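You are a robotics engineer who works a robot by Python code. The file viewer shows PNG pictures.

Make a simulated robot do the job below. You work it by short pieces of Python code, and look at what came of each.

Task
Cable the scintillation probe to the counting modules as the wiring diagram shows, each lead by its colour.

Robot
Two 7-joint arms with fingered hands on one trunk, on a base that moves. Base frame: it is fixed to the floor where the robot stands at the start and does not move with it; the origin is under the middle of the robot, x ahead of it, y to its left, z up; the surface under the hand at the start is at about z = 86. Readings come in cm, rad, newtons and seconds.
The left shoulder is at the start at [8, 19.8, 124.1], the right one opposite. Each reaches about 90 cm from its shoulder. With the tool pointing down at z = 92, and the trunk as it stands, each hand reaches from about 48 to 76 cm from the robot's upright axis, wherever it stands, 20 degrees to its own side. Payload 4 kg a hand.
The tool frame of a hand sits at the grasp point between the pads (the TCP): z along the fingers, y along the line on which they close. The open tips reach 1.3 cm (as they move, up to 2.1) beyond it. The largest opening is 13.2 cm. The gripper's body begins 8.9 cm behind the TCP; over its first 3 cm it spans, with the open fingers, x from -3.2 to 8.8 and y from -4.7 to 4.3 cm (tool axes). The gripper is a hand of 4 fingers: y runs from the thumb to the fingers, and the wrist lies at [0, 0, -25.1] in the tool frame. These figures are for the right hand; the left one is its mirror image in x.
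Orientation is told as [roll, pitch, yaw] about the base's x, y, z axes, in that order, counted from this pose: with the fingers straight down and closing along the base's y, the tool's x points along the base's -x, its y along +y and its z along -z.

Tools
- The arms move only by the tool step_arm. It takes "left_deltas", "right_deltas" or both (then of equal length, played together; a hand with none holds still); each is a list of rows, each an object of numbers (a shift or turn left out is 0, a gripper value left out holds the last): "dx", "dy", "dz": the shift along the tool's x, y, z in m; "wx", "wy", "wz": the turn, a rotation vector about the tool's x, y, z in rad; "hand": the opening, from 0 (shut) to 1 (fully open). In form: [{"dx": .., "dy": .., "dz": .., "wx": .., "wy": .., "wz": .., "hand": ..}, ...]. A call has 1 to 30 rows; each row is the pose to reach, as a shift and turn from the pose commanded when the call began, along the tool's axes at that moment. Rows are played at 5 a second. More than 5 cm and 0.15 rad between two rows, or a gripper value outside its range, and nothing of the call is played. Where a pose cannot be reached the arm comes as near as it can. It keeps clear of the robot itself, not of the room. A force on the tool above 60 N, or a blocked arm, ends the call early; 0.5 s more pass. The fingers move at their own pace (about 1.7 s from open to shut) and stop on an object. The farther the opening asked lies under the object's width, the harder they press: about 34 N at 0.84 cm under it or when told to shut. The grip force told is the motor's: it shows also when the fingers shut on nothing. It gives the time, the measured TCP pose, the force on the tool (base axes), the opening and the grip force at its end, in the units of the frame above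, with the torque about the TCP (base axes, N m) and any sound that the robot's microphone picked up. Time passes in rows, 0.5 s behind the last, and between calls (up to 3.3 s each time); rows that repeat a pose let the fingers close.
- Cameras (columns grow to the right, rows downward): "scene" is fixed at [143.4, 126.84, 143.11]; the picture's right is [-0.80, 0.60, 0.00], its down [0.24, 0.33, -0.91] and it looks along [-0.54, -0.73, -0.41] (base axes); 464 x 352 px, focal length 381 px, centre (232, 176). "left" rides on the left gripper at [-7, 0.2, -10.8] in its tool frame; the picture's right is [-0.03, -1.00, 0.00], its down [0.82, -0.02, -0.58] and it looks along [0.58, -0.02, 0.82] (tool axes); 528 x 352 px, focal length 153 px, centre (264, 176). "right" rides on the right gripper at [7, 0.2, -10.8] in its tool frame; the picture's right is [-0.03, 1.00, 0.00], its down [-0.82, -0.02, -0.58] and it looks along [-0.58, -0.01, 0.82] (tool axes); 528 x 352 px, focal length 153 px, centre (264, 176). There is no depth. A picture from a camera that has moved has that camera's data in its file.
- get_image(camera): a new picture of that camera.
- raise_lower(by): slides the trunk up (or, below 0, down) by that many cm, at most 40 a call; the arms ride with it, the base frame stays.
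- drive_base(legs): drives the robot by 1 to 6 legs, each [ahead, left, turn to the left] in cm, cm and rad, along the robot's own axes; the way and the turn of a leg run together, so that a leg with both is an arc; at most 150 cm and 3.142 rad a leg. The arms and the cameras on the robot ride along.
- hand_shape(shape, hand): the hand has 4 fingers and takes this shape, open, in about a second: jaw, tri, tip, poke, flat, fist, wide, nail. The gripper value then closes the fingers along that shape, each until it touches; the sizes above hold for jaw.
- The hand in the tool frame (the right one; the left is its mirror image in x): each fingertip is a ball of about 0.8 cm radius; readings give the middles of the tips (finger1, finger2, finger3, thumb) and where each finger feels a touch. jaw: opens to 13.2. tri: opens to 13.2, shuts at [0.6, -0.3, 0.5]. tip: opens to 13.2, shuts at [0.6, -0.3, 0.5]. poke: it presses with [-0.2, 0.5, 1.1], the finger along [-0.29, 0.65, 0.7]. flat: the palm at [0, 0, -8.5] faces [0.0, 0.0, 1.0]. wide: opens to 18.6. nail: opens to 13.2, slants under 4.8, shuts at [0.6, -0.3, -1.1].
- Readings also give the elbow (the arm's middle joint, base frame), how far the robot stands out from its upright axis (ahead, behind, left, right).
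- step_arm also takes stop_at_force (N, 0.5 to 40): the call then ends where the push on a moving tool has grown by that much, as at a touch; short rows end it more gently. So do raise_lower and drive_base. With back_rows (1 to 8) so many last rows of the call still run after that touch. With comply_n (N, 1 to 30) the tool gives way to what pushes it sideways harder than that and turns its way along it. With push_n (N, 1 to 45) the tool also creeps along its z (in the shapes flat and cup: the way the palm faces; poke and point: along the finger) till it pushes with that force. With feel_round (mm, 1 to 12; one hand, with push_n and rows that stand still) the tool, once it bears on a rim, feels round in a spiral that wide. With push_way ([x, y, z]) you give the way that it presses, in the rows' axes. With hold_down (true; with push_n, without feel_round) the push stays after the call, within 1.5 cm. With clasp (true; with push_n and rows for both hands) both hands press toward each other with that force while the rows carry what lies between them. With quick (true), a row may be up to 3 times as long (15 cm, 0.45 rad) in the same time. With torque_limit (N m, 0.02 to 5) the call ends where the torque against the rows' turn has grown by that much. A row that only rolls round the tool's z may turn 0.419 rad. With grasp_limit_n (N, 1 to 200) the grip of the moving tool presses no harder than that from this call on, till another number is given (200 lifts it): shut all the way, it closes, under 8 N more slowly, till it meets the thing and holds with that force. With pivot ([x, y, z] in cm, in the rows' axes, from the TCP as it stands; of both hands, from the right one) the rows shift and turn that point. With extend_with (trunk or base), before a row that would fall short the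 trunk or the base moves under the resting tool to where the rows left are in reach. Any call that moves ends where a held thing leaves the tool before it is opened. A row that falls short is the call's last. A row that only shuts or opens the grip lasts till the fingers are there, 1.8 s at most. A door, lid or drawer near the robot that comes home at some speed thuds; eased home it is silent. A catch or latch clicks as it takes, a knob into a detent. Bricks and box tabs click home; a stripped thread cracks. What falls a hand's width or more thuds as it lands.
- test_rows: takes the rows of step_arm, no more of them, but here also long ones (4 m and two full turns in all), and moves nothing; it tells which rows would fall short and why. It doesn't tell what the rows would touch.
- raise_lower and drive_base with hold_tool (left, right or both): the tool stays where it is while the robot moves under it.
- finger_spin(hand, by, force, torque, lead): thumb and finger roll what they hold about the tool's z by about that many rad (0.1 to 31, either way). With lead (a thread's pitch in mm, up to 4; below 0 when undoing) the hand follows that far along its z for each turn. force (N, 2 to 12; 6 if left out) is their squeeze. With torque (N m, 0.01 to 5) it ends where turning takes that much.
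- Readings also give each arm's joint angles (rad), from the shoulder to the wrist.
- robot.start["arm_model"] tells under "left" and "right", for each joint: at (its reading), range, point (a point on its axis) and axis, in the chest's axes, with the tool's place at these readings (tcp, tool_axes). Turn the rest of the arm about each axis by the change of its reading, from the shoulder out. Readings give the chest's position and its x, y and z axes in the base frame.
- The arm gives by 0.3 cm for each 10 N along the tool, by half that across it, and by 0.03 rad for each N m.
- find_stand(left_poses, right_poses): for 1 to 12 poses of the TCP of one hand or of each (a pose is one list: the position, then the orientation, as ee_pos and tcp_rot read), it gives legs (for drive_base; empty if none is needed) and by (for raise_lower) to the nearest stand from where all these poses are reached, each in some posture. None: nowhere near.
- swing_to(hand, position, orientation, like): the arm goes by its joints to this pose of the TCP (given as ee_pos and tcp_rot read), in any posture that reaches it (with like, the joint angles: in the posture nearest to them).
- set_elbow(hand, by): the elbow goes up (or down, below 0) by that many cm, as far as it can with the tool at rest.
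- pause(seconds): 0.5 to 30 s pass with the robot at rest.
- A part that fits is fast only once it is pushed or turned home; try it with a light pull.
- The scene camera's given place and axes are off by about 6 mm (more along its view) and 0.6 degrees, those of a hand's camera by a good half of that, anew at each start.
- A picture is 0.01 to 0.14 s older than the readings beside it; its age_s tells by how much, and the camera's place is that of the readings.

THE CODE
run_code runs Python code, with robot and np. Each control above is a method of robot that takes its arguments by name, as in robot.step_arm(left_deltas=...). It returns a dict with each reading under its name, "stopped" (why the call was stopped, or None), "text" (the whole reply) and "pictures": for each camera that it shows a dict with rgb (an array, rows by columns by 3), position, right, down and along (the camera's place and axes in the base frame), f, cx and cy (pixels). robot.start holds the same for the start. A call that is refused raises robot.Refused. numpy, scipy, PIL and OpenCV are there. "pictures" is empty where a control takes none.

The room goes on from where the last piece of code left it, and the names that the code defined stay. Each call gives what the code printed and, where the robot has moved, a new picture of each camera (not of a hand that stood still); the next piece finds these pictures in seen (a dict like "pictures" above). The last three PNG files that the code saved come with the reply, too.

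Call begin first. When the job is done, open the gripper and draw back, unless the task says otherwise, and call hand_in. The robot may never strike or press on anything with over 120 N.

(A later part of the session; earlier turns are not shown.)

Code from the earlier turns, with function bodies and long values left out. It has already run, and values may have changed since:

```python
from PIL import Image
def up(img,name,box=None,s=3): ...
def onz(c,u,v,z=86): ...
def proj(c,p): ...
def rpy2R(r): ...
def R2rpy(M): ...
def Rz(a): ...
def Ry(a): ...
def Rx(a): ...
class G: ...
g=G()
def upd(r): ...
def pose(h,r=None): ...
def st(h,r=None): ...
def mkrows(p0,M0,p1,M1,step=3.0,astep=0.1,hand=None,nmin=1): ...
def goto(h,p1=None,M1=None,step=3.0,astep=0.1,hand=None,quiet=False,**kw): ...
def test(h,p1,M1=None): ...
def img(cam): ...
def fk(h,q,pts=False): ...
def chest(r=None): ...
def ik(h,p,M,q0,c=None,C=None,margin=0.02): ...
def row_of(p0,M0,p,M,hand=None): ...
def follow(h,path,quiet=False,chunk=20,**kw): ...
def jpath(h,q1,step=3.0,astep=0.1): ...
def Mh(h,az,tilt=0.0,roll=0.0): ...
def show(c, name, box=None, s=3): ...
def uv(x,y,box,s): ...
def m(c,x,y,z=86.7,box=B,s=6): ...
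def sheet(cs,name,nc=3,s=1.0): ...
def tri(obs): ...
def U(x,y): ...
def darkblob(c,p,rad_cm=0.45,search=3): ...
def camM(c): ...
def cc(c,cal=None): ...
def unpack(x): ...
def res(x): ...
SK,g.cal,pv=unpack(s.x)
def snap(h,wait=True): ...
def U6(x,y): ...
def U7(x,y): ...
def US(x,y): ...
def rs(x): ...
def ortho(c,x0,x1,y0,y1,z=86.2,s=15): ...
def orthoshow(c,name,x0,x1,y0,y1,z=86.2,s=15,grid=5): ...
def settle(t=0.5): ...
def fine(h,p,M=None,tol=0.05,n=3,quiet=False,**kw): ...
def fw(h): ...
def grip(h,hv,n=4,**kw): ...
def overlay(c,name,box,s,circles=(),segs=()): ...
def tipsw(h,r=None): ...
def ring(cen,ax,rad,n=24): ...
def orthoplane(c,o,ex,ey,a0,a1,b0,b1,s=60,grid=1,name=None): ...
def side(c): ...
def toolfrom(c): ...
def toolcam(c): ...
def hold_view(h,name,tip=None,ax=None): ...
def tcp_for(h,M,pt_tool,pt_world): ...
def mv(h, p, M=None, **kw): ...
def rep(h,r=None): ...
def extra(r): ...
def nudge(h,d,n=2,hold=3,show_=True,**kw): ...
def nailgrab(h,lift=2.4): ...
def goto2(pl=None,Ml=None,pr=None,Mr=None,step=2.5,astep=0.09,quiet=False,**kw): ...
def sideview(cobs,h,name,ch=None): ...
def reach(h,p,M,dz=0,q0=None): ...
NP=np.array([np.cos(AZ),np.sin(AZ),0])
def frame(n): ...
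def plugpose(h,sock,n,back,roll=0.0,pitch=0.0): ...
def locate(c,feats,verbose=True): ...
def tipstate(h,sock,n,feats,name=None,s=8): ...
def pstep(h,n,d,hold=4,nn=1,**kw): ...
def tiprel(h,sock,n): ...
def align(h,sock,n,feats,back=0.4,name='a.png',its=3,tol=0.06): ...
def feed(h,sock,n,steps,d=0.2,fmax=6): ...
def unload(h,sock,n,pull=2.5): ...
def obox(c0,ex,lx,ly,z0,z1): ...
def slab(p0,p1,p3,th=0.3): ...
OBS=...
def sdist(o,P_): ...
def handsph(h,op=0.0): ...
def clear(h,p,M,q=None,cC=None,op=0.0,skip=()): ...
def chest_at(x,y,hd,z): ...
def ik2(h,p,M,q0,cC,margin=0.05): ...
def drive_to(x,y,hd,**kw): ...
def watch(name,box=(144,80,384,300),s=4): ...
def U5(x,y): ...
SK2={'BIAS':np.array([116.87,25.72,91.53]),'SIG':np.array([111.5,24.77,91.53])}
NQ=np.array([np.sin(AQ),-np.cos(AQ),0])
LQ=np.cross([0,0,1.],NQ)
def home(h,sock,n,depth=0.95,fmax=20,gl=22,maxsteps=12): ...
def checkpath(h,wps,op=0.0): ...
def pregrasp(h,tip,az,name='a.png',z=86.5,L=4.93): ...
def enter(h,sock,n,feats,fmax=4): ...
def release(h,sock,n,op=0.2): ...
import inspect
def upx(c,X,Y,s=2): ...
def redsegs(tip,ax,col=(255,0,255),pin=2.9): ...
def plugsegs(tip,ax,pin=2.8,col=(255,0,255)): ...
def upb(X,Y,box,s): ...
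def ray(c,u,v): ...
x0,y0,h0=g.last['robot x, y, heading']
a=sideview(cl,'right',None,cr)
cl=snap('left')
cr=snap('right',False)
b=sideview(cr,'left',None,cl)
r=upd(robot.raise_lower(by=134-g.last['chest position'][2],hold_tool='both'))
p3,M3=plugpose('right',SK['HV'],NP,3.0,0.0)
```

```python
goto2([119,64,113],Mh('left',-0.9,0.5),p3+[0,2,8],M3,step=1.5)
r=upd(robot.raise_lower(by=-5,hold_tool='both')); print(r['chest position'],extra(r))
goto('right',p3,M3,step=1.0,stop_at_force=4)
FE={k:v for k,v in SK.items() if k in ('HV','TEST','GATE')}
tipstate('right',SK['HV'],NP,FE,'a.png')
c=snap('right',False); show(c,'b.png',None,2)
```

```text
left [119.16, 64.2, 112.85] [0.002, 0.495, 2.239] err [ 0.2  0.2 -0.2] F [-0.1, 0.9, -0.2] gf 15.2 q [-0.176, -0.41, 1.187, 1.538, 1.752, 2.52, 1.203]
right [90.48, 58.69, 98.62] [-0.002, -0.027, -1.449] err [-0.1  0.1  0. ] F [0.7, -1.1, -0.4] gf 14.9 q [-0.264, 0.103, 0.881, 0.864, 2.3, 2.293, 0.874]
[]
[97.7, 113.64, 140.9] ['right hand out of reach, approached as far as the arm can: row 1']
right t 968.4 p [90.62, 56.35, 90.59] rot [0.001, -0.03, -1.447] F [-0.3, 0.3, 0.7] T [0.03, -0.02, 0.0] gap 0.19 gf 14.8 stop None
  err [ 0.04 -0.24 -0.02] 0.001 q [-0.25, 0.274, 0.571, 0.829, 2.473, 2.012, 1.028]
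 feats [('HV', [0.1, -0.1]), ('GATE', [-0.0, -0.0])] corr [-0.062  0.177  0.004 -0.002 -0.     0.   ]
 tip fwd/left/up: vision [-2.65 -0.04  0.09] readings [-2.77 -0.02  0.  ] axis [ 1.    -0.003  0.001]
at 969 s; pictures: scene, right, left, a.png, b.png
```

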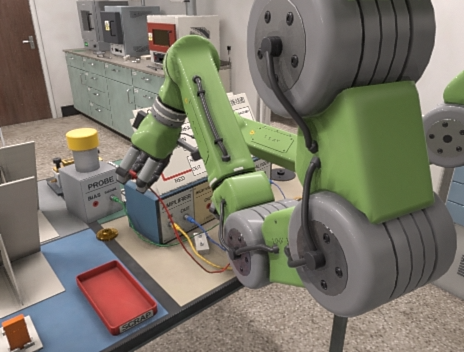

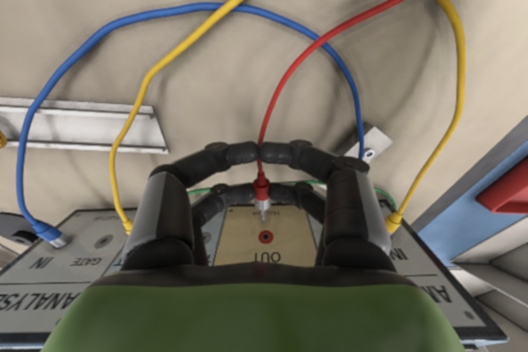

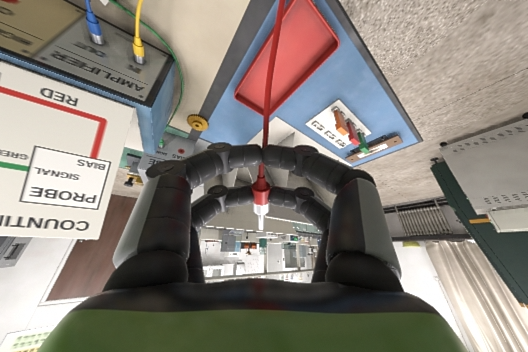

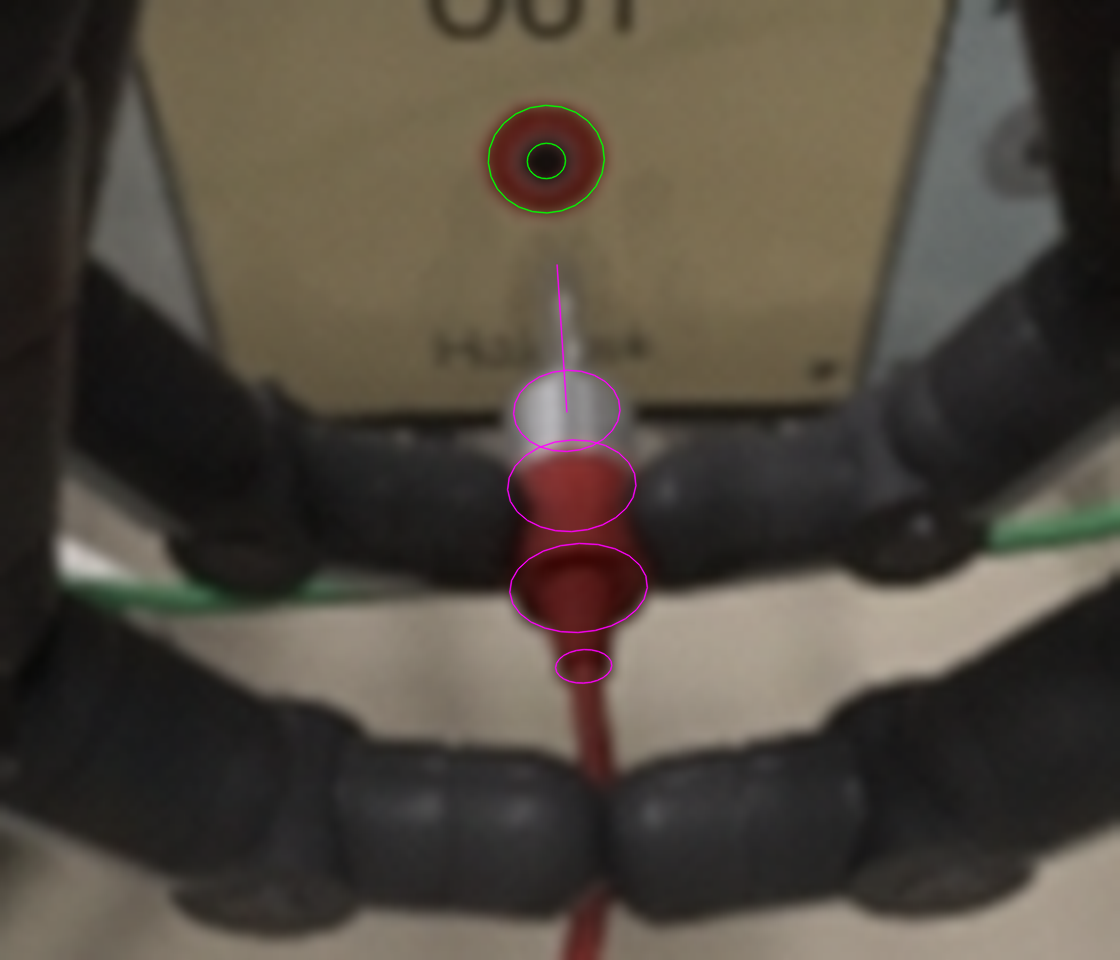

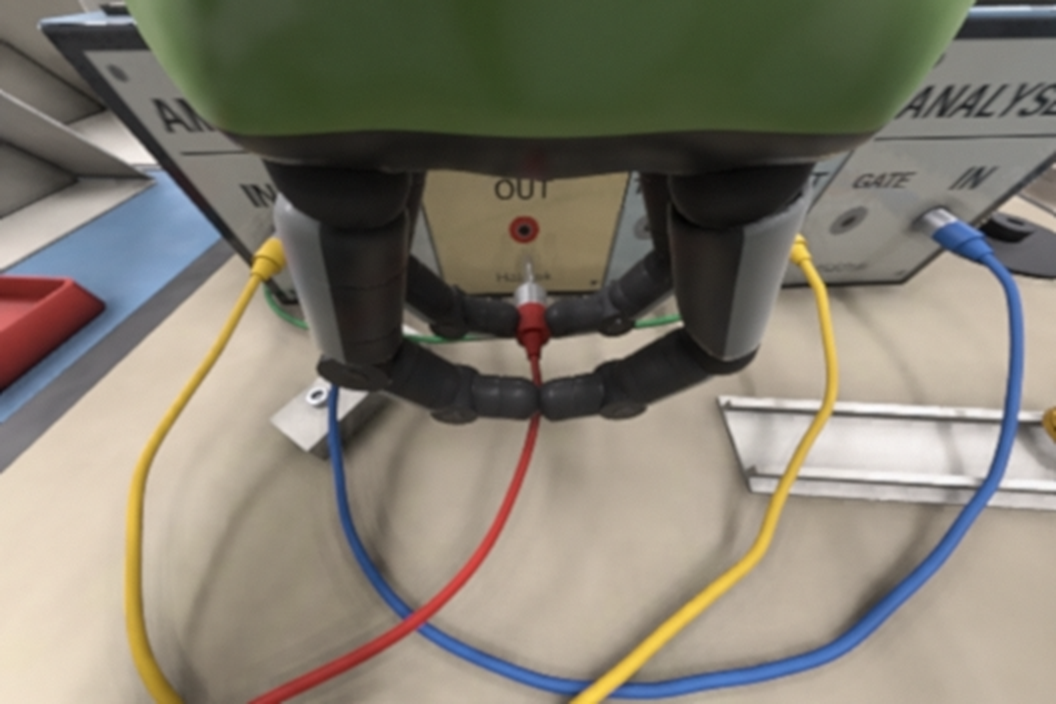

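```python
p1,M1=plugpose('right',SK['HV'],NP,1.4,0.0)
goto('right',p1,M1,step=0.6,stop_at_force=3,quiet=True)
d=enter('right',SK['HV'],NP,FE); print(d)
```

```text
feats [('HV', [0.1, -0.0]), ('GATE', [-0.0, -0.0])] corr [-0.086  0.045  0.036 -0.001 -0.     0.   ]
 tip fwd/left/up: vision [-1.4  -0.06  0.16] readings [-1.4  -0.18  0.12] axis [1.    0.003 0.002]
 feats [('HV', [-0.0, -0.0]), ('GATE', [0.0, -0.0])] corr [-0.009  0.077 -0.04  -0.002 -0.001 -0.   ]
 tip fwd/left/up: vision [-0.3   0.06 -0.09] readings [-0.52  0.11 -0.16] axis [1.    0.002 0.003]
 feats [('HV', [0.1, 0.0]), ('GATE', [-0.1, -0.1])] corr [-0.014  0.064  0.068 -0.001  0.001 -0.002]
 tip fwd/left/up: vision [-0.39 -0.07  0.03] readings [-0.39 -0.05 -0.06] axis [1.    0.005 0.003]
 feats [('HV', [0.1, 0.0]), ('GATE', [-0.1, -0.1])] corr [-0.02   0.069  0.076 -0.001  0.001 -0.002]
 tip fwd/left/up: vision [-0.39 -0.08  0.03] readings [-0.39 -0.05 -0.06] axis [1.    0.005 0.003]
0 tip [-0.39 -0.1  -0.03] F [-0.1 -0.3 -0.6] gf 14.5 []
1 tip [-0.21 -0.1  -0.1 ] F [-0.3 -0.1 -0.3] gf 15.0 []
2 tip [ 0.1  -0.06 -0.04] F [ 0.  -0.2  0. ] gf 14.9 []
3 tip [ 0.33  0.05 -0.13] F [0.2 0.6 0.1] gf 15.5 []
4 tip [ 0.6  -0.04 -0.02] F [-0.1  0.2 -0.1] gf 14.7 []
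5 tip [ 0.74 -0.02 -0.17] F [ 0.2  0.5 -0.4] gf 14.7 []
6 tip [ 0.85 -0.02 -0.14] F [-1.1  0.1 -0. ] gf 15.3 []
 feats [('GATE', [0.0, 0.0])] corr [-0.004 -0.021  0.002  0.    -0.     0.001]
 tip fwd/left/up: vision [ 1.01  0.06 -0.01] readings [ 0.86 -0.02 -0.13] axis [1.    0.002 0.001]
depth 0.85 1.01
0.9321487012440364
at 984 s; pictures: scene, right, a.png, b.png
```

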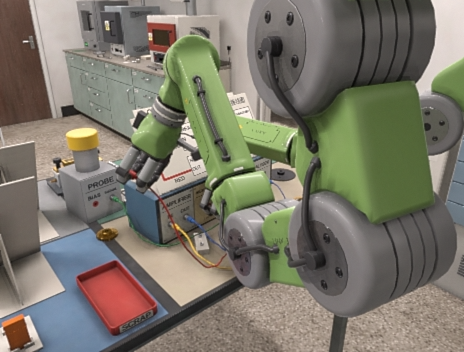

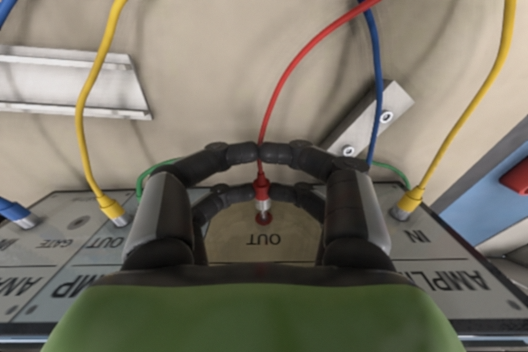

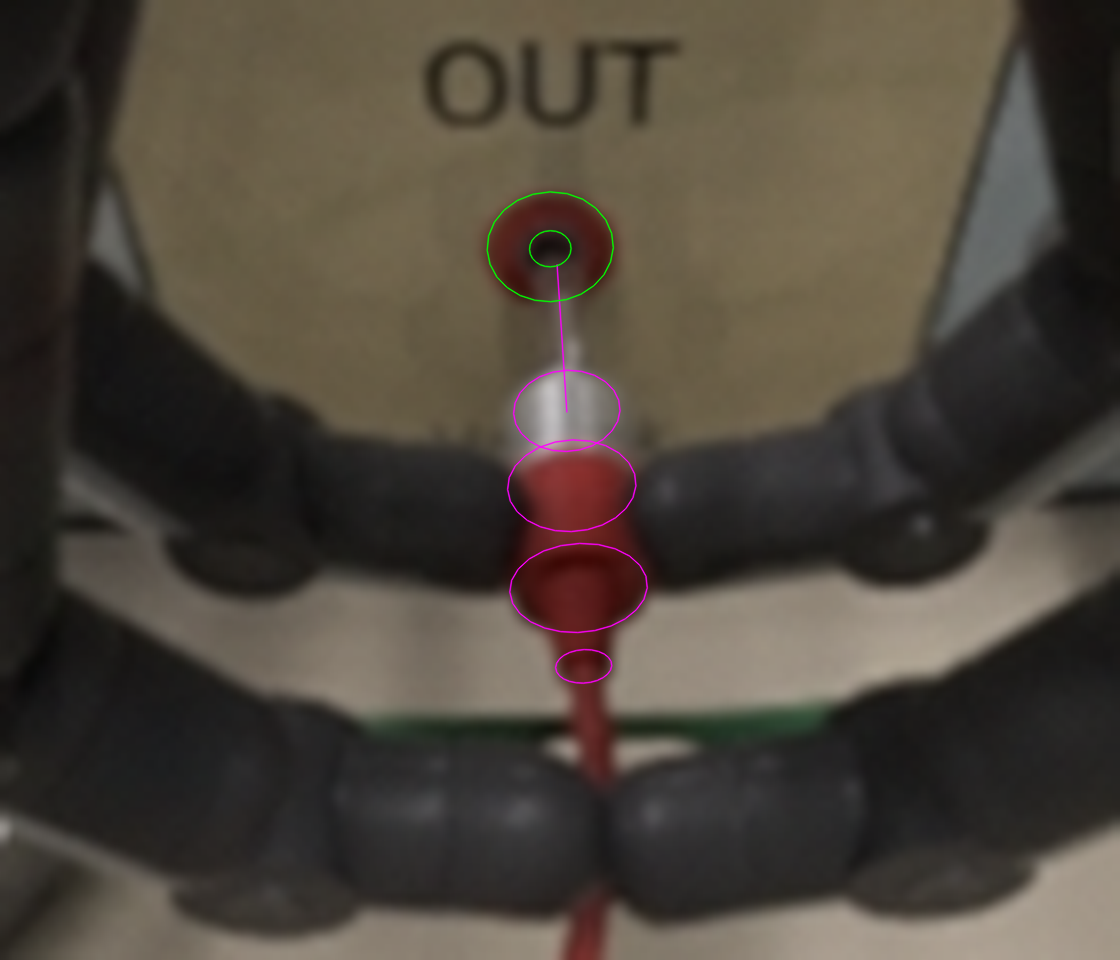

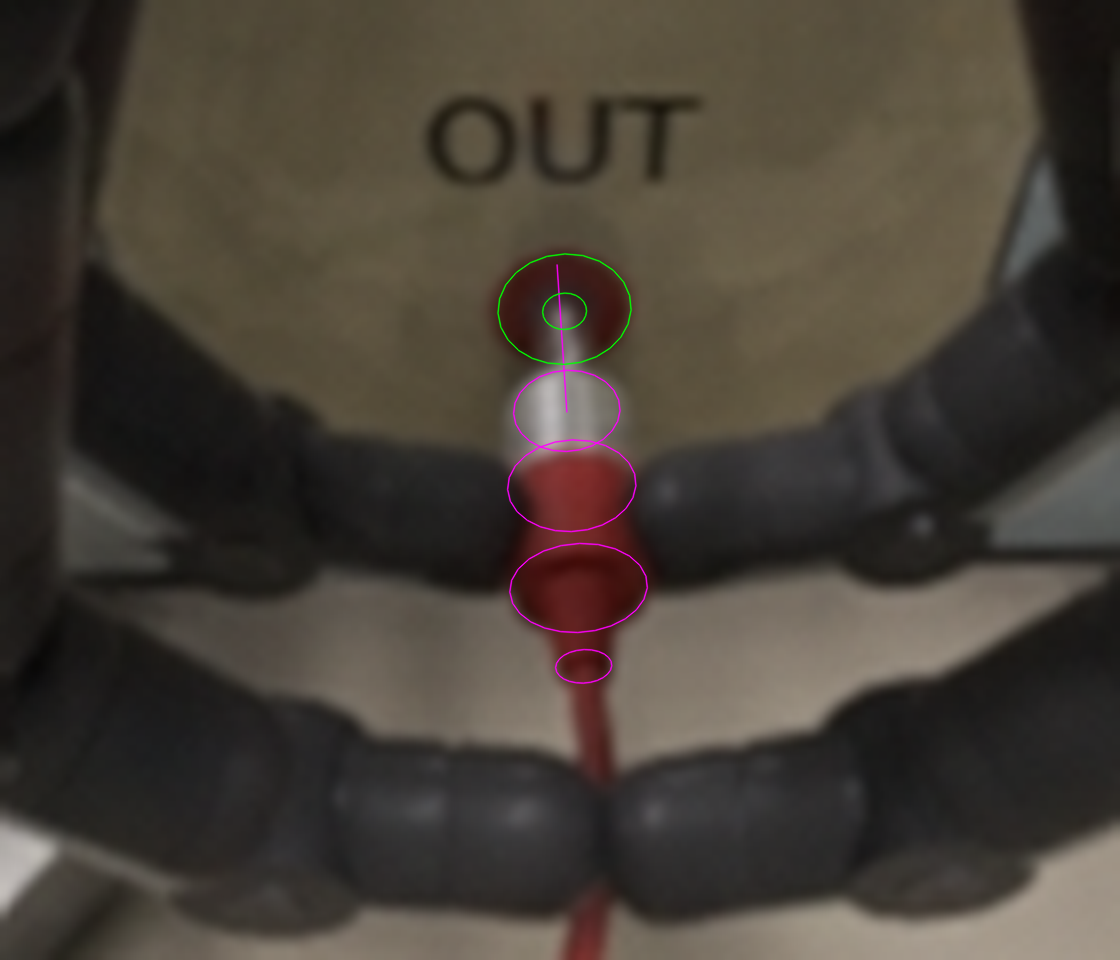

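```python
s=home('right',SK['HV'],NP,depth=2.9,fmax=20,gl=22,maxsteps=22); print('snapped',s)
tipstate('right',SK['HV'],NP,FE,'b.png')
```

```text
grip 22.1 []
0 tip [ 0.91 -0.02 -0.15] F [-4.1 -0.1 -0.2] gf 22.5 []
1 tip [ 1.21 -0.06 -0.11] F [-3.  -0.5 -0.4] gf 22.1 []
2 tip [ 1.27  0.01 -0.06] F [-3.2 -0.2 -0.1] gf 21.8 []
3 tip [ 1.4   0.06 -0.12] F [-3.6 -0.1 -0. ] gf 22.1 []
4 tip [ 1.59 -0.13 -0.04] F [-3.4  0.8  0.1] gf 21.6 []
5 tip [ 1.64 -0.11 -0.07] F [-7.3  0.3  1.8] gf 22.6 []
6 tip [ 1.7  -0.11 -0.09] F [-8.6  0.6  1.5] gf 22.5 []
7 tip [ 1.72  0.   -0.11] F [-9.4  0.3  2. ] gf 22.0 []
8 tip [ 1.91 -0.04 -0.15] F [-10.4   0.7   0.4] gf 21.9 []
9 tip [ 2.09  0.01 -0.07] F [-11.7  -0.1   2.1] gf 21.9 []
10 tip [ 2.34 -0.11 -0.12] F [-8.6 -0.7  0.7] gf 22.0 []
11 tip [ 2.58 -0.01 -0.11] F [-9.2 -0.2  1.4] gf 21.9 []
12 tip [ 2.63  0.01 -0.12] F [-10.3  -0.7   2. ] gf 22.0 []
13 tip [ 2.66  0.01 -0.12] F [-9.3 -0.1  0.8] gf 22.1 []
14 tip [ 2.77  0.03 -0.02] F [-8.6  0.   0.4] gf 22.2 ['heard: snap']
15 tip [ 2.94  0.   -0.06] F [-10.1   1.    0.2] gf 21.9 []
16 tip [ 2.94  0.01 -0.07] F [-12.7   0.6   1. ] gf 21.9 []
17 tip [ 2.97  0.01 -0.08] F [-17.2  -0.6   2.6] gf 21.8 []
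snapped True
 feats [('GATE', [0.0, -0.0])] corr [-0.015  0.061 -0.033 -0.001 -0.001 -0.001]
 tip fwd/left/up: vision [ 3.11  0.01 -0.06] readings [ 2.97  0.02 -0.08] axis [ 1. -0. -0.]
at 1005 s; pictures: scene, right, b.png
```

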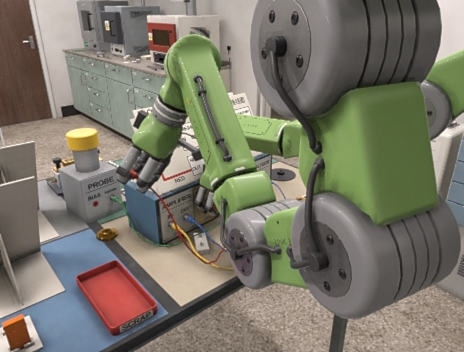

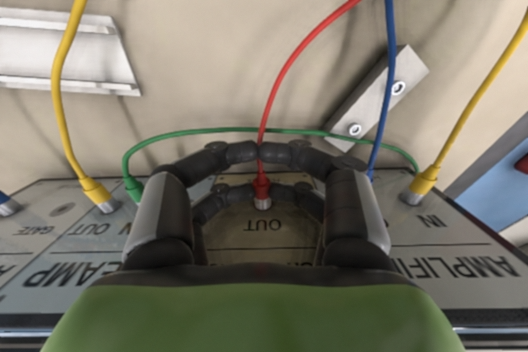

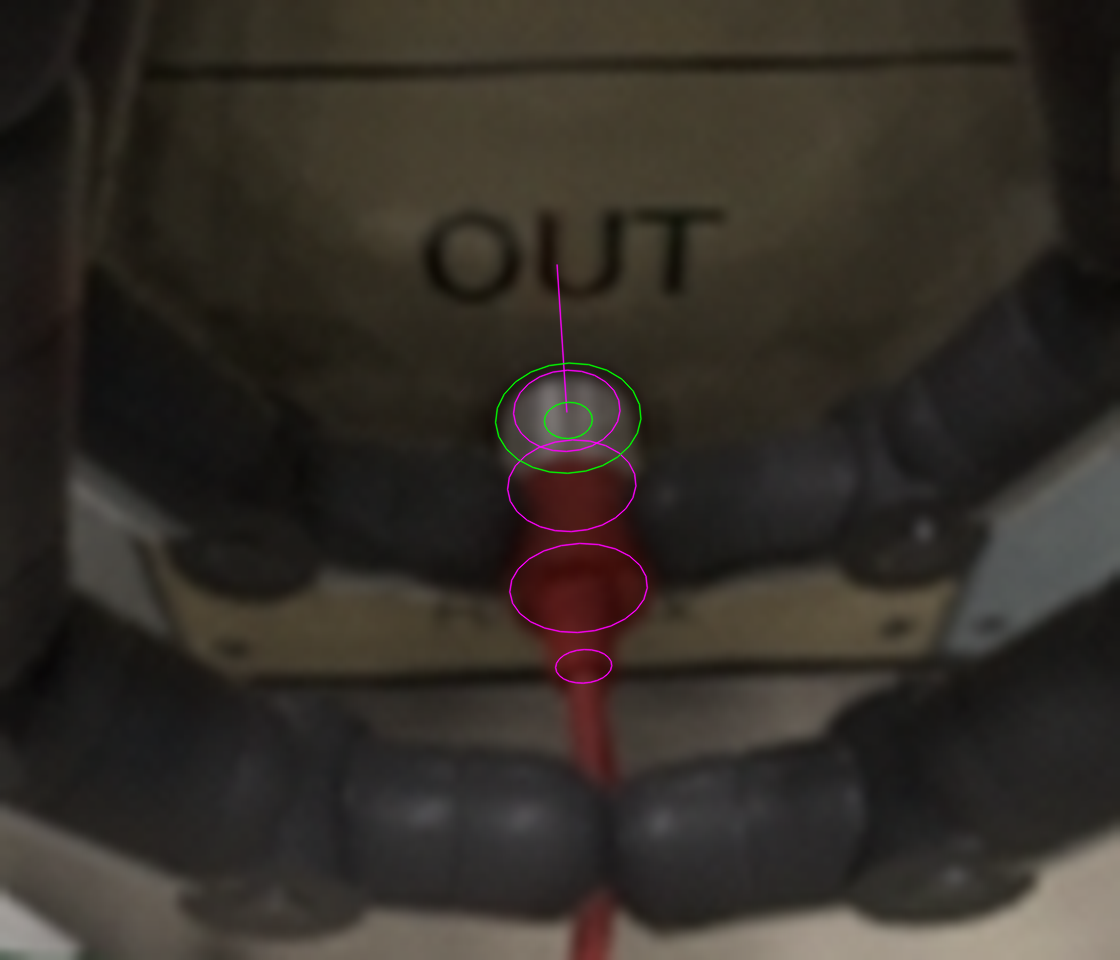

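```python
release('right',SK['HV'],NP,op=0.22)
p,M=pose('right')
goto('right',p+[-0.5,3,4],M,step=1.2,stop_at_force=4)
c=snap('right'); show(c,'a.png',None,2)
```

```text
unload [ 2.97  0.02 -0.08] [-17.5  -0.7   2.5] []
 unload [ 2.96  0.04 -0.05] [-12.6  -0.9   1.5] []
 unload [ 2.96  0.03 -0.  ] [-7.7  0.8  0. ] []
 unload [3.   0.02 0.08] [-0.2  0.1 -1. ] []
 unload [2.98 0.02 0.09] [ 3.2  0.2 -0.8] []
 rest [2.98 0.03 0.08] [ 1.1 -0.3 -0.4] []
right t 1012.6 [91.47, 50.68, 90.68] [-0.001, -0.032, -1.442] F [-0.26, -0.05, 0.02] T [0.02, 0.02, 0.05] gap 3.02 gf 0.1 
   tips [[1.8, 2.31, -1.14], [-1.79, 2.18, -1.1], [-1.85, -2.35, -1.06], [1.84, -2.28, -0.98]] None []
[]
right t 1017.0 p [90.89, 54.15, 97.76] rot [-0.001, -0.032, -1.442] F [-0.7, 0.2, -0.6] T [0.02, 0.02, 0.0] gap 3.02 gf 0.1 stop None
  err [-0.01  0.08  0.03] 0.002 q [-0.248, 0.339, 0.688, 0.778, 2.354, 2.211, 0.906]
at 1017 s; pictures: scene, right, a.png
```

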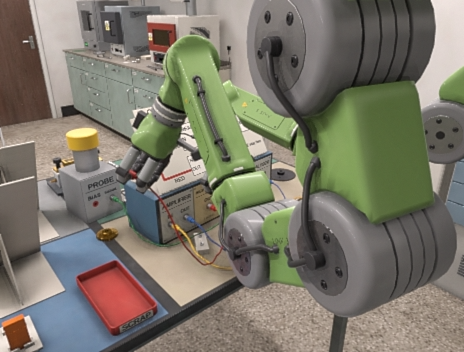

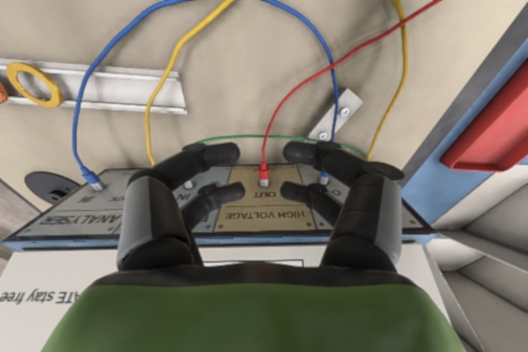

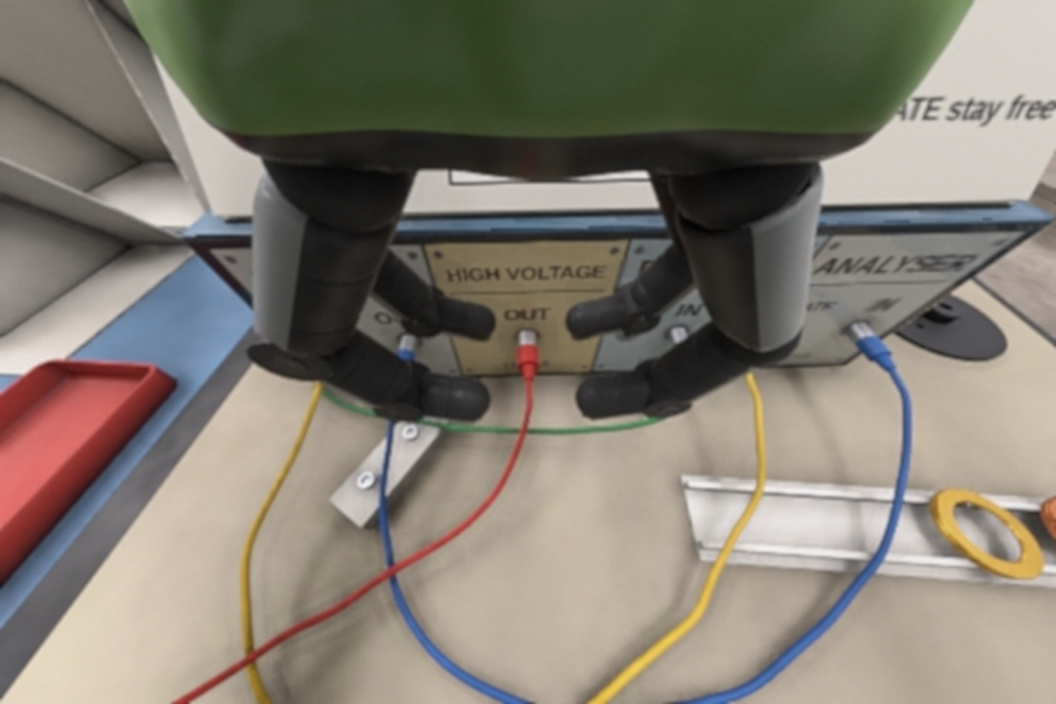

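```python
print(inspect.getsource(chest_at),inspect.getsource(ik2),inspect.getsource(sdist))
LQ=np.array(LQ); NQ=np.array(NQ); print(NQ,LQ,SK2)
OBS['gplug']=('box',np.array(SK2['SIG'])-1.9*NQ,np.array([NQ,LQ,[0,0,1]]),np.array([1.9,0.6,0.6]))
for roll in (-0.2,-0.3,-0.4,-0.5,-0.6):
    for back in (1.0,0.35,-0.3,-2.9):
        p,M=plugpose('left',SK2['BIAS'],NQ,back,roll)
        print(roll,back,p.round(1),clear('left',p,M,op=0.3))
```

```text
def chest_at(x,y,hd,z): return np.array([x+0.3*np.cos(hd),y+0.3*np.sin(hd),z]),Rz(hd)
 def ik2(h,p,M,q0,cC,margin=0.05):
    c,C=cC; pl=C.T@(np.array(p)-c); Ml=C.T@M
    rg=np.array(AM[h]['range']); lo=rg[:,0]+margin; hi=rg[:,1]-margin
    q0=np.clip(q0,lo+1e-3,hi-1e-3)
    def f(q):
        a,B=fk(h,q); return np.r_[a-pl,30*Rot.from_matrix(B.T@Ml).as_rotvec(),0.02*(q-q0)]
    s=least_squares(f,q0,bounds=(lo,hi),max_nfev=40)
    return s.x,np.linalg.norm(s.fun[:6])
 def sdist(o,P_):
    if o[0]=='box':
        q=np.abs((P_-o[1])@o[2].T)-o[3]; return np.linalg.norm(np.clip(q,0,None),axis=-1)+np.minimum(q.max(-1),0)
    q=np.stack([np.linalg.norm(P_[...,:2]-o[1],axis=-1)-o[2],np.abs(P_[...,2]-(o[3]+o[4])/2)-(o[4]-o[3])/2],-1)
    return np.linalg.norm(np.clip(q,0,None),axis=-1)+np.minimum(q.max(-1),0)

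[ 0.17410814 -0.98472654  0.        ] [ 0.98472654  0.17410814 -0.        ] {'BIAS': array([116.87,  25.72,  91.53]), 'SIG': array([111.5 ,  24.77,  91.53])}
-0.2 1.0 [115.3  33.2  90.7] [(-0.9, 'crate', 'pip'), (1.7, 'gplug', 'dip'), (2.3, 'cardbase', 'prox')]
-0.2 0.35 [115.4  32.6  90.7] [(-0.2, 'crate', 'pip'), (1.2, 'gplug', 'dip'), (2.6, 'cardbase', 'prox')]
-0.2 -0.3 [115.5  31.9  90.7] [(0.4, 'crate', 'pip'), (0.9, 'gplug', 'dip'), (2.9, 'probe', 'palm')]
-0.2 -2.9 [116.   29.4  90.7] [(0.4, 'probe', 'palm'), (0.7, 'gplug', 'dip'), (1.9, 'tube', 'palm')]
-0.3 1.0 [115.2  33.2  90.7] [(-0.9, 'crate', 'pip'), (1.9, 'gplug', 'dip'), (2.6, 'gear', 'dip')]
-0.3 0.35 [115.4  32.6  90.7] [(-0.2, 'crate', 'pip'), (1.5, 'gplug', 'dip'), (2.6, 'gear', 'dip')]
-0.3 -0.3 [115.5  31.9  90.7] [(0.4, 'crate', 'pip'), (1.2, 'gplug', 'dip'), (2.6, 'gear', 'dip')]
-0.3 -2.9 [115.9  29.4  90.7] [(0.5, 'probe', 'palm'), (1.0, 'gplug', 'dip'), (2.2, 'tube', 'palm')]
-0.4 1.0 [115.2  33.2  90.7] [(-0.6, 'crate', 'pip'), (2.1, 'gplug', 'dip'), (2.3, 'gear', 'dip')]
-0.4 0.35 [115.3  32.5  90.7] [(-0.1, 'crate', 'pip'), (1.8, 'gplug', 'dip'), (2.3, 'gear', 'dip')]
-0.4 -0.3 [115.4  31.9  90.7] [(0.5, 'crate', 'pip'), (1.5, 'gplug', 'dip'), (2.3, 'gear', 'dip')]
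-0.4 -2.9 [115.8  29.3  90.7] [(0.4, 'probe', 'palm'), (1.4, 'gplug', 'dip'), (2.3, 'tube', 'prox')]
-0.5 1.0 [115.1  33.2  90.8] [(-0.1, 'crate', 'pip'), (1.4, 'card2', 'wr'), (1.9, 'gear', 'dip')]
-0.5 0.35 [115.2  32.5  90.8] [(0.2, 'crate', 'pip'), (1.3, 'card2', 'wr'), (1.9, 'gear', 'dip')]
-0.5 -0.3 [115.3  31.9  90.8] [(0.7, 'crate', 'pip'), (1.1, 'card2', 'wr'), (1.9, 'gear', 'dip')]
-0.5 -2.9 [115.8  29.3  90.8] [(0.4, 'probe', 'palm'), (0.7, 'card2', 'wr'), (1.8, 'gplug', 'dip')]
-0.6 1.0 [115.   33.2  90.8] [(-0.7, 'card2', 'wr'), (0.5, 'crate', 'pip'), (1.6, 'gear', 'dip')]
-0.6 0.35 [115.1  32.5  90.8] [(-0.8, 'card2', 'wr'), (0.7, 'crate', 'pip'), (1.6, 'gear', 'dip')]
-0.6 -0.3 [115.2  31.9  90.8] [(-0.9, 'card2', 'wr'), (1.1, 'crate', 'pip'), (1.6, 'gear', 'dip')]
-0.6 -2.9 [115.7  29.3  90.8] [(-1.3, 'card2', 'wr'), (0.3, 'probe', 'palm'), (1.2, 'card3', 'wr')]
at 1017 s; pictures: none, as the robot has not moved
```

```python
def biaspose(back,roll,yaw=0.0,left=0.0,up_=0.0):
    n=Rz(yaw)@NQ
    tip=np.array(SK2['BIAS'])-back*NQ+left*LQ+[0,0,up_]
    return plugpose('left',tip,n,0.0,roll)
for yaw in (0,0.08,0.15):
    print(yaw,[clear('left',*biaspose(b,-0.3,yaw),op=0.3)[0] for b in (0.6,0.35,0,-0.3)])
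q0=np.array(g.last['left_joint angles']); res=[]
for bx_ in (92,97,102):
  for by_ in (96,100,104):
    for cz in (118,124,130,136):
        cC=chest_at(bx_,by_,-1.571,cz); worst=99; em=0; qs=[]
        for a in ((3,-0.3,0.1,3,5),(0.35,-0.3,0.1,0,0),(-2.9,-0.3,0,0,0)):
            p,M=biaspose(*a); q,e=ik2('left',p,M,q0,cC,0.05); em=max(em,e); qs.append(q)
            c_,C_=cC; P_=c_+fk('left',q,True)[2]@C_.T
            L=[(P_[i]*(1-s)+P_[i+1]*s,6.5 if i<3 else 5.5) for i in range(1,5) for s in np.linspace(0,1,5)]
            for k,o in OBS.items():
                d=(sdist(o,np.array([l[0] for l in L]))-np.array([l[1] for l in L])).min()
                if d<worst: worst=d; wk=k
        if em<0.3: res.append((round(worst,1),wk,bx_,by_,cz,round(em,2),qs[-1].round(2).tolist()))
for r_ in sorted(res,reverse=True)[:14]: print(r_)
```

```text
0 [(-0.5, 'crate', 'pip'), (-0.2, 'crate', 'pip'), (0.1, 'crate', 'pip'), (0.4, 'crate', 'pip')]
0.08 [(-0.1, 'crate', 'pip'), (0.1, 'crate', 'pip'), (0.5, 'crate', 'prox'), (0.7, 'crate', 'prox')]
0.15 [(-0.1, 'crate', 'prox'), (0.1, 'crate', 'prox'), (0.4, 'crate', 'prox'), (0.6, 'gplug', 'dip')]
(np.float64(4.6), 'tube', 92, 100, 130, np.float64(0.22), [0.19, 1.2, -0.21, 0.6, 2.81, 1.94, 0.94])
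(np.float64(4.4), 'tube', 97, 100, 130, np.float64(0.0), [0.11, 1.06, 0.01, 0.54, 2.81, 1.94, 1.02])
(np.float64(4.4), 'tube', 97, 100, 124, np.float64(0.0), [0.11, 1.0, 0.21, 0.55, 2.7, 2.15, 0.94])
(np.float64(4.4), 'tube', 97, 100, 118, np.float64(0.0), [0.11, 1.03, 0.28, 0.57, 2.58, 2.35, 0.86])
(np.float64(4.4), 'tube', 97, 96, 136, np.float64(0.0), [0.12, 0.73, 0.23, 0.64, 2.81, 1.94, 1.01])
(np.float64(4.4), 'tube', 97, 96, 130, np.float64(0.0), [0.12, 0.69, 0.38, 0.69, 2.69, 2.16, 0.93])
(np.float64(4.4), 'tube', 97, 96, 124, np.float64(0.0), [0.12, 0.7, 0.48, 0.72, 2.56, 2.38, 0.83])
(np.float64(4.4), 'tube', 97, 96, 118, np.float64(0.0), [0.12, 0.75, 0.55, 0.7, 2.41, 2.6, 0.7])
(np.float64(4.4), 'tube', 92, 100, 124, np.float64(0.0), [0.19, 1.07, 0.14, 0.5, 2.71, 2.13, 0.87])
(np.float64(4.4), 'tube', 92, 100, 118, np.float64(0.0), [0.19, 1.1, 0.22, 0.52, 2.6, 2.33, 0.78])
(np.float64(4.4), 'tube', 92, 96, 136, np.float64(0.0), [0.2, 0.81, 0.15, 0.62, 2.81, 1.94, 0.92])
(np.float64(4.4), 'tube', 92, 96, 130, np.float64(0.0), [0.2, 0.74, 0.35, 0.65, 2.69, 2.16, 0.84])
(np.float64(4.4), 'tube', 92, 96, 124, np.float64(0.0), [0.2, 0.75, 0.44, 0.68, 2.56, 2.38, 0.74])
(np.float64(4.4), 'tube', 92, 96, 118, np.float64(0.0), [0.2, 0.8, 0.52, 0.66, 2.41, 2.6, 0.61])
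at 1017 s; pictures: none, as the robot has not moved
```

```python
goto('right',[82,62,104],Mh('right',-1.6,0.15),step=2)
qp=np.array([1.15,0,1.45,1.3,2.265,2.4,0.175])
path=jpath('right',qp); q0=np.array(g.last['right_joint angles'])
for i in range(0,len(path),4):
    q=q0+(qp-q0)*(i+1)/len(path); print(path[i][0].round(0),clear('right',*path[i],q,op=1.3)[0])
print(path[-1][0].round(0))
cC=chest_at(98,98,-1.571,124); a,B,P_=fk('right',qp,True); print((cC[0]+P_@cC[1].T).round(0),(cC[0]+cC[1]@a).round(0),clear('right',cC[0]+cC[1]@a,cC[1]@B,qp,cC,op=1.3))
```

```text
right t 1019.3 p [81.97, 62.07, 104.18] rot [-0.001, -0.152, -1.6] F [-0.7, -0.4, 1.0] T [-0.01, 0.0, -0.02] gap 3.02 gf 0.1 stop None
  err [-0.03  0.07  0.18] 0.002 q [-0.101, -0.23, 1.147, 1.168, 2.135, 2.503, 0.705]
[ 79.  61. 105.] (14.7, 'crate', 'dip')
[ 70.  60. 110.] (17.2, 'crate', 'dip')
[ 60.  60. 116.] (21.4, 'card', 'dip')
[ 50.  64. 121.] (28.9, 'card', 'dip')
[ 42.  70. 127.] (36.9, 'table', 'link2')
[ 35.  77. 132.] (39.4, 'table', 'link2')
[ 31.  84. 136.]
[[ 78.  90. 134.]
 [ 78.  90. 124.]
 [ 78.  90. 107.]
 [ 62.  83. 109.]
 [ 56.  80. 116.]
 [ 49.  77. 136.]
 [ 44.  75. 131.]] [ 31.  68. 119.] [(18.8, 'table', 'link2'), (34.4, 'crate', 'link2'), (35.4, 'card', 'link2')]
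at 1019 s; pictures: scene, right
```

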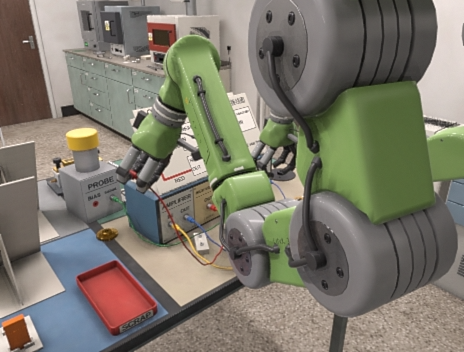

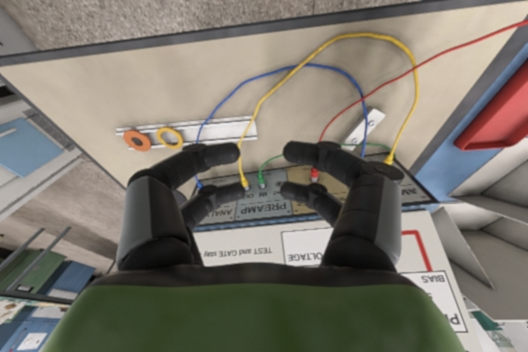

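```python
follow('right',path)
W1=([121,52,105],Mh('left',-1.35,0.3))
checkpath('left',[W1])
goto('left',*W1,step=1.5,stop_at_force=6)
c=snap('left'); show(c,'a.png',None,2)
```

```text
right t 1025.6 p [31.29, 84.48, 136.11] rot [-0.488, -0.748, -2.012] F [0.5, 0.9, 0.5] T [-0.01, 0.02, 0.03] gap 3.02 gf 0.1 stop None
  q [1.162, -0.021, 1.442, 1.318, 2.288, 2.388, 0.18]
  wp [121.  52. 105.] ikerr 0.0 clear (5.9, 'card2', 'pip') q [0.05 0.16 0.77 1.13 2.32 2.2  0.95]
left t 1033.0 p [121.05, 51.76, 104.73] rot [0.003, 0.302, 1.798] F [-0.5, 0.6, -0.1] T [-0.01, -0.03, 0.0] gap 0.24 gf 14.9 stop None
  err [ 0.05 -0.24 -0.27] 0.007 q [0.049, 0.157, 0.754, 1.154, 2.313, 2.206, 0.953]
at 1034 s; pictures: scene, right, left, a.png
```

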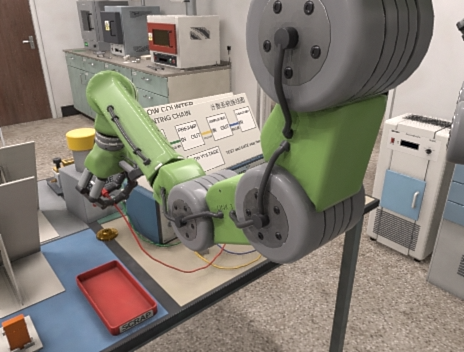

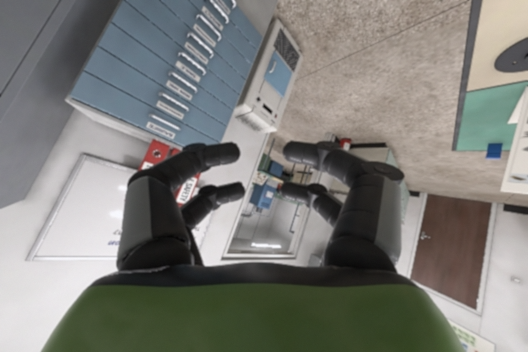

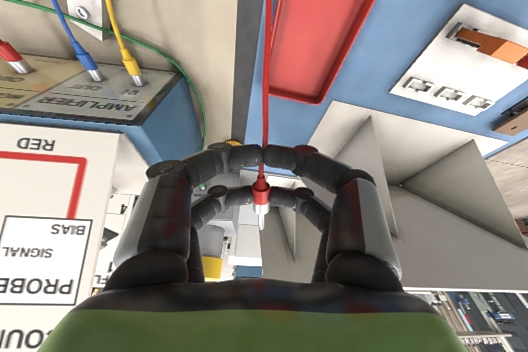

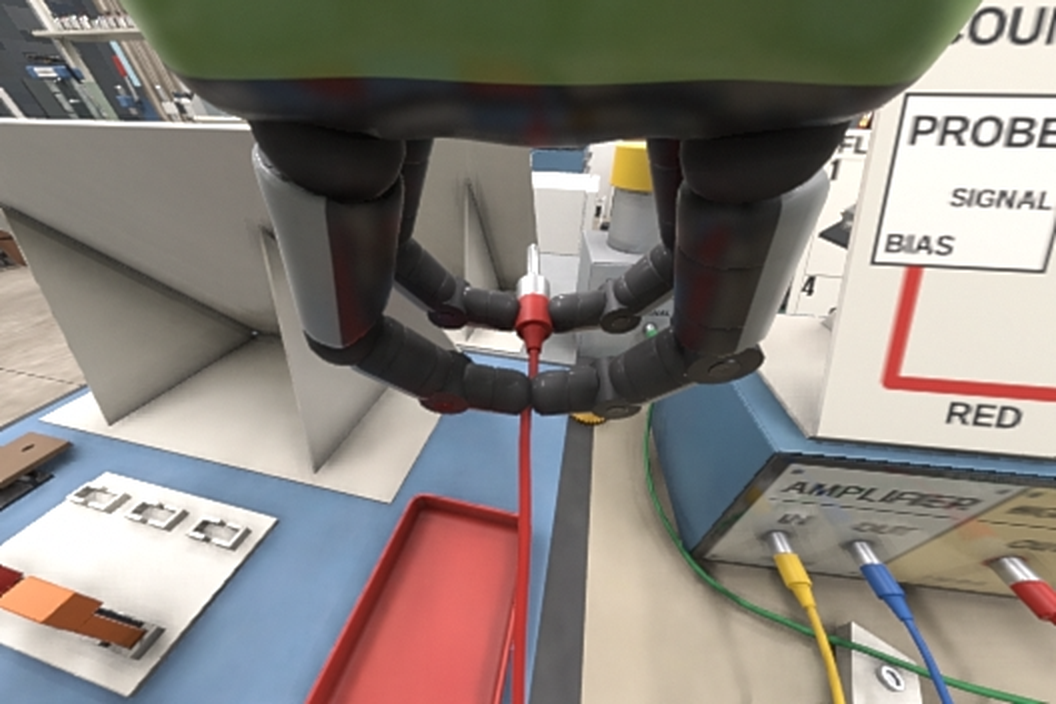

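```python
W2=([120,45,101],Mh('left',-1.39,0.2,-0.1))
checkpath('left',[W2])
goto('left',*W2,step=1.5,stop_at_force=6)
drive_to(98,105,-1.571,hold_tool='left')
r=upd(robot.raise_lower(by=-9,hold_tool='left')); print(r['chest position'],extra(r)); st('left'); print(r['left_joint angles'])
```

```text
wp [120.  45. 101.] ikerr 0.0 clear (5.9, 'card2', 'pip') q [0.08 0.58 0.43 0.8  2.58 1.95 1.06]
left t 1037.1 p [120.08, 44.96, 100.96] rot [0.101, 0.199, 1.771] F [-0.2, -0.2, -0.5] T [0.01, -0.02, 0.01] gap 0.24 gf 15.3 stop None
  err [ 0.08 -0.04 -0.04] 0.001 q [0.077, 0.56, 0.445, 0.822, 2.571, 1.972, 1.051]
base [98.17, 105.14, -1.57] chest [97.8, 104.66, 141.56] []
[97.89, 104.79, 135.87] ['right hand out of reach, approached as far as the arm can: row 1']
left t 1043.7 p [120.21, 45.35, 101.04] rot [0.101, 0.201, 1.773] F [0.3, 0.2, 0.7] T [0.01, -0.01, 0.0] gap 0.24 gf 14.9 stop None
[0.087, 0.154, 0.803, 1.175, 2.258, 2.478, 0.744]
at 1044 s; pictures: scene, right, left
```

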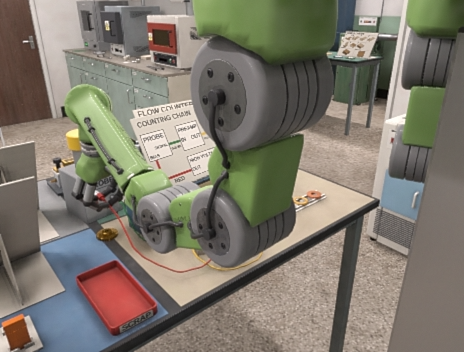

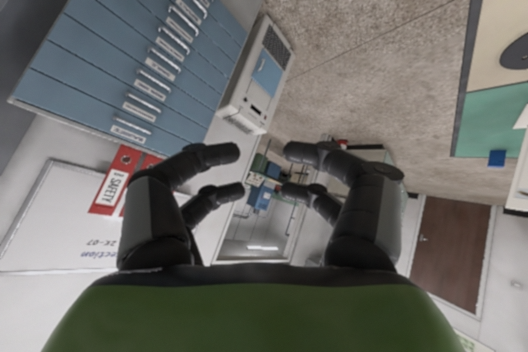

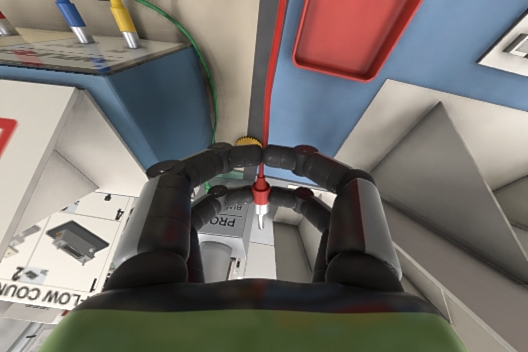

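```python
W3=([119.5,40,96],Mh('left',-1.39,0.08,-0.2))
checkpath('left',[W3])
goto('left',*W3,step=1.2,stop_at_force=5)
drive_to(98,98.5,-1.571,hold_tool='left')
for i in range(3):
    dz=127-g.last['chest position'][2]
    if dz>-1.5: break
    r=upd(robot.raise_lower(by=dz,hold_tool='left')); print(r['chest position'],extra(r))
st('left'); print(r['left_joint angles'])
c=snap('left'); show(c,'a.png',None,2)
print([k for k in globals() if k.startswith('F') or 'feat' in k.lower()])
```

```text
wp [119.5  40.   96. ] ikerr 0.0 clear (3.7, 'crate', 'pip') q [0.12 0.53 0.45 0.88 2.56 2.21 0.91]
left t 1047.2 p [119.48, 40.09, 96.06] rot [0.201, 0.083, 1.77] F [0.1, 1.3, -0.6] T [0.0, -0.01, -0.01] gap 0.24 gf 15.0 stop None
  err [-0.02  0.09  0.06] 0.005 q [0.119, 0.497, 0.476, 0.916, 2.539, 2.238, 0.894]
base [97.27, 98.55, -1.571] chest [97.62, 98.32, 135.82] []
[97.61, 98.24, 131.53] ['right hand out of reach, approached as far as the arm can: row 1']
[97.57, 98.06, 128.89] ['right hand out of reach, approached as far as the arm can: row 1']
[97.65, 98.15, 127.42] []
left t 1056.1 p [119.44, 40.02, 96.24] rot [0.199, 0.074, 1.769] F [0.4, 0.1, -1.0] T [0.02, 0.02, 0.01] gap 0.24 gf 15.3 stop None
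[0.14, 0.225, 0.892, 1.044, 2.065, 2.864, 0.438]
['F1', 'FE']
at 1057 s; pictures: scene, right, left, a.png
```

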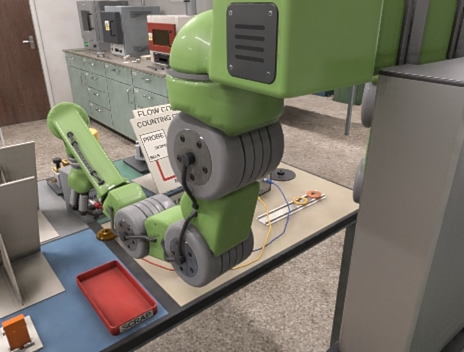

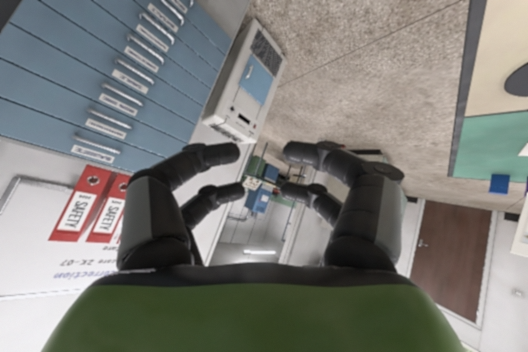

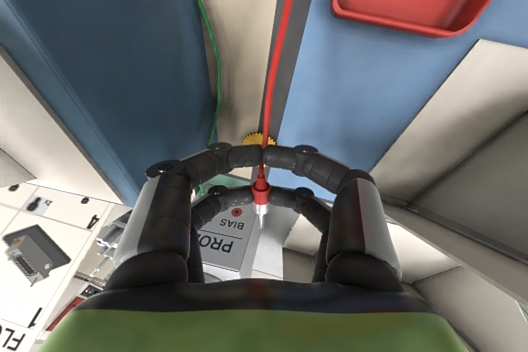

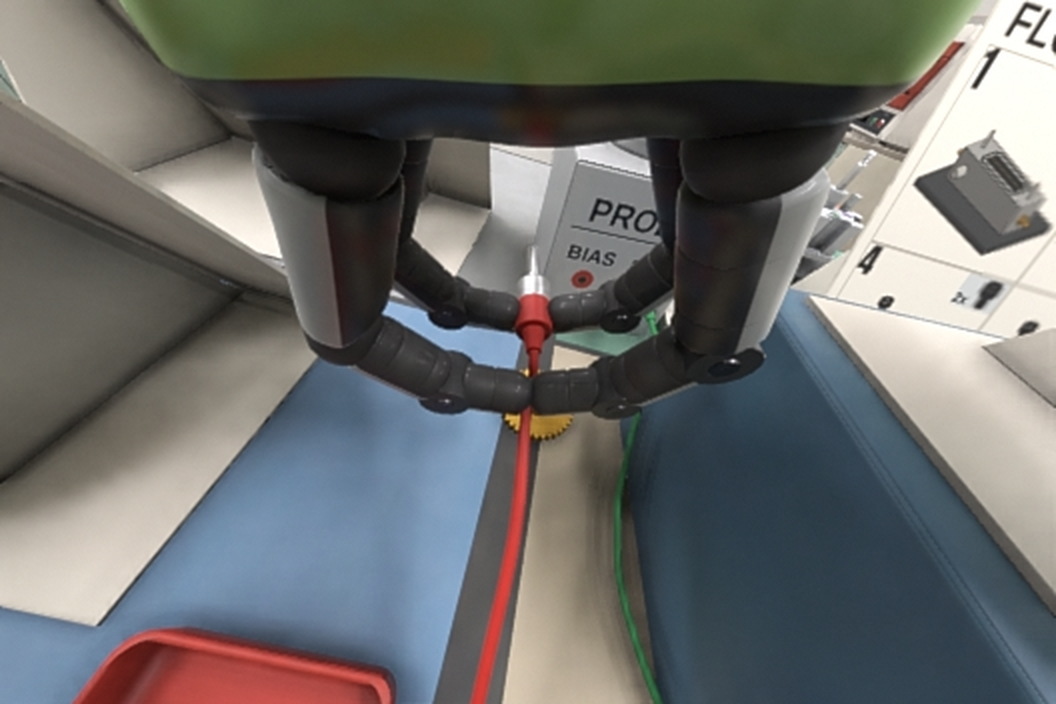

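```python
W4=biaspose(2.0,-0.35,0.0,2.5,0.0)
checkpath('left',[W4],op=0.3)
goto('left',*W4,step=0.8,stop_at_force=3)
FQ={'BIAS':np.array(SK2['BIAS'])}
tipstate('left',SK2['BIAS'],NQ,FQ,'b.png')
c=snap('left',False)
k=OBS['crate']; cor=np.array([111.1,34.65])
segs=[([np.r_[cor,86],np.r_[cor,100],[108.9,49.45,100]],(0,255,0))]
overlay(c,'a.png',(164,60,464,300),3.6,[],segs+plugsegs(toolfrom(c)[0]+toolfrom(c)[1]@g.tip['left'][0],toolfrom(c)[1]@g.tip['left'][1]))
```

```text
wp [117.5  34.6  90.7] ikerr 0.0 clear (1.5, 'crate', 'pip') q [0.16 0.6  0.36 0.97 2.57 2.44 0.77]
left t 1060.2 p [117.47, 34.44, 90.87] rot [0.348, 0.001, 1.749] F [0.3, 0.5, -0.8] T [0.02, 0.0, 0.02] gap 0.24 gf 15.8 stop None
  err [-0.01 -0.17  0.17] 0.004 q [0.157, 0.557, 0.422, 0.953, 2.573, 2.438, 0.778]
 feats [('BIAS', [0.1, -0.1])] corr [-0.137  0.083 -0.033 -0.002 -0.002  0.   ]
 tip fwd/left/up: vision [-1.89  2.49  0.33] readings [-1.84  2.49  0.23] axis [1.    0.004 0.006]
at 1061 s; pictures: scene, left, b.png, a.png
```

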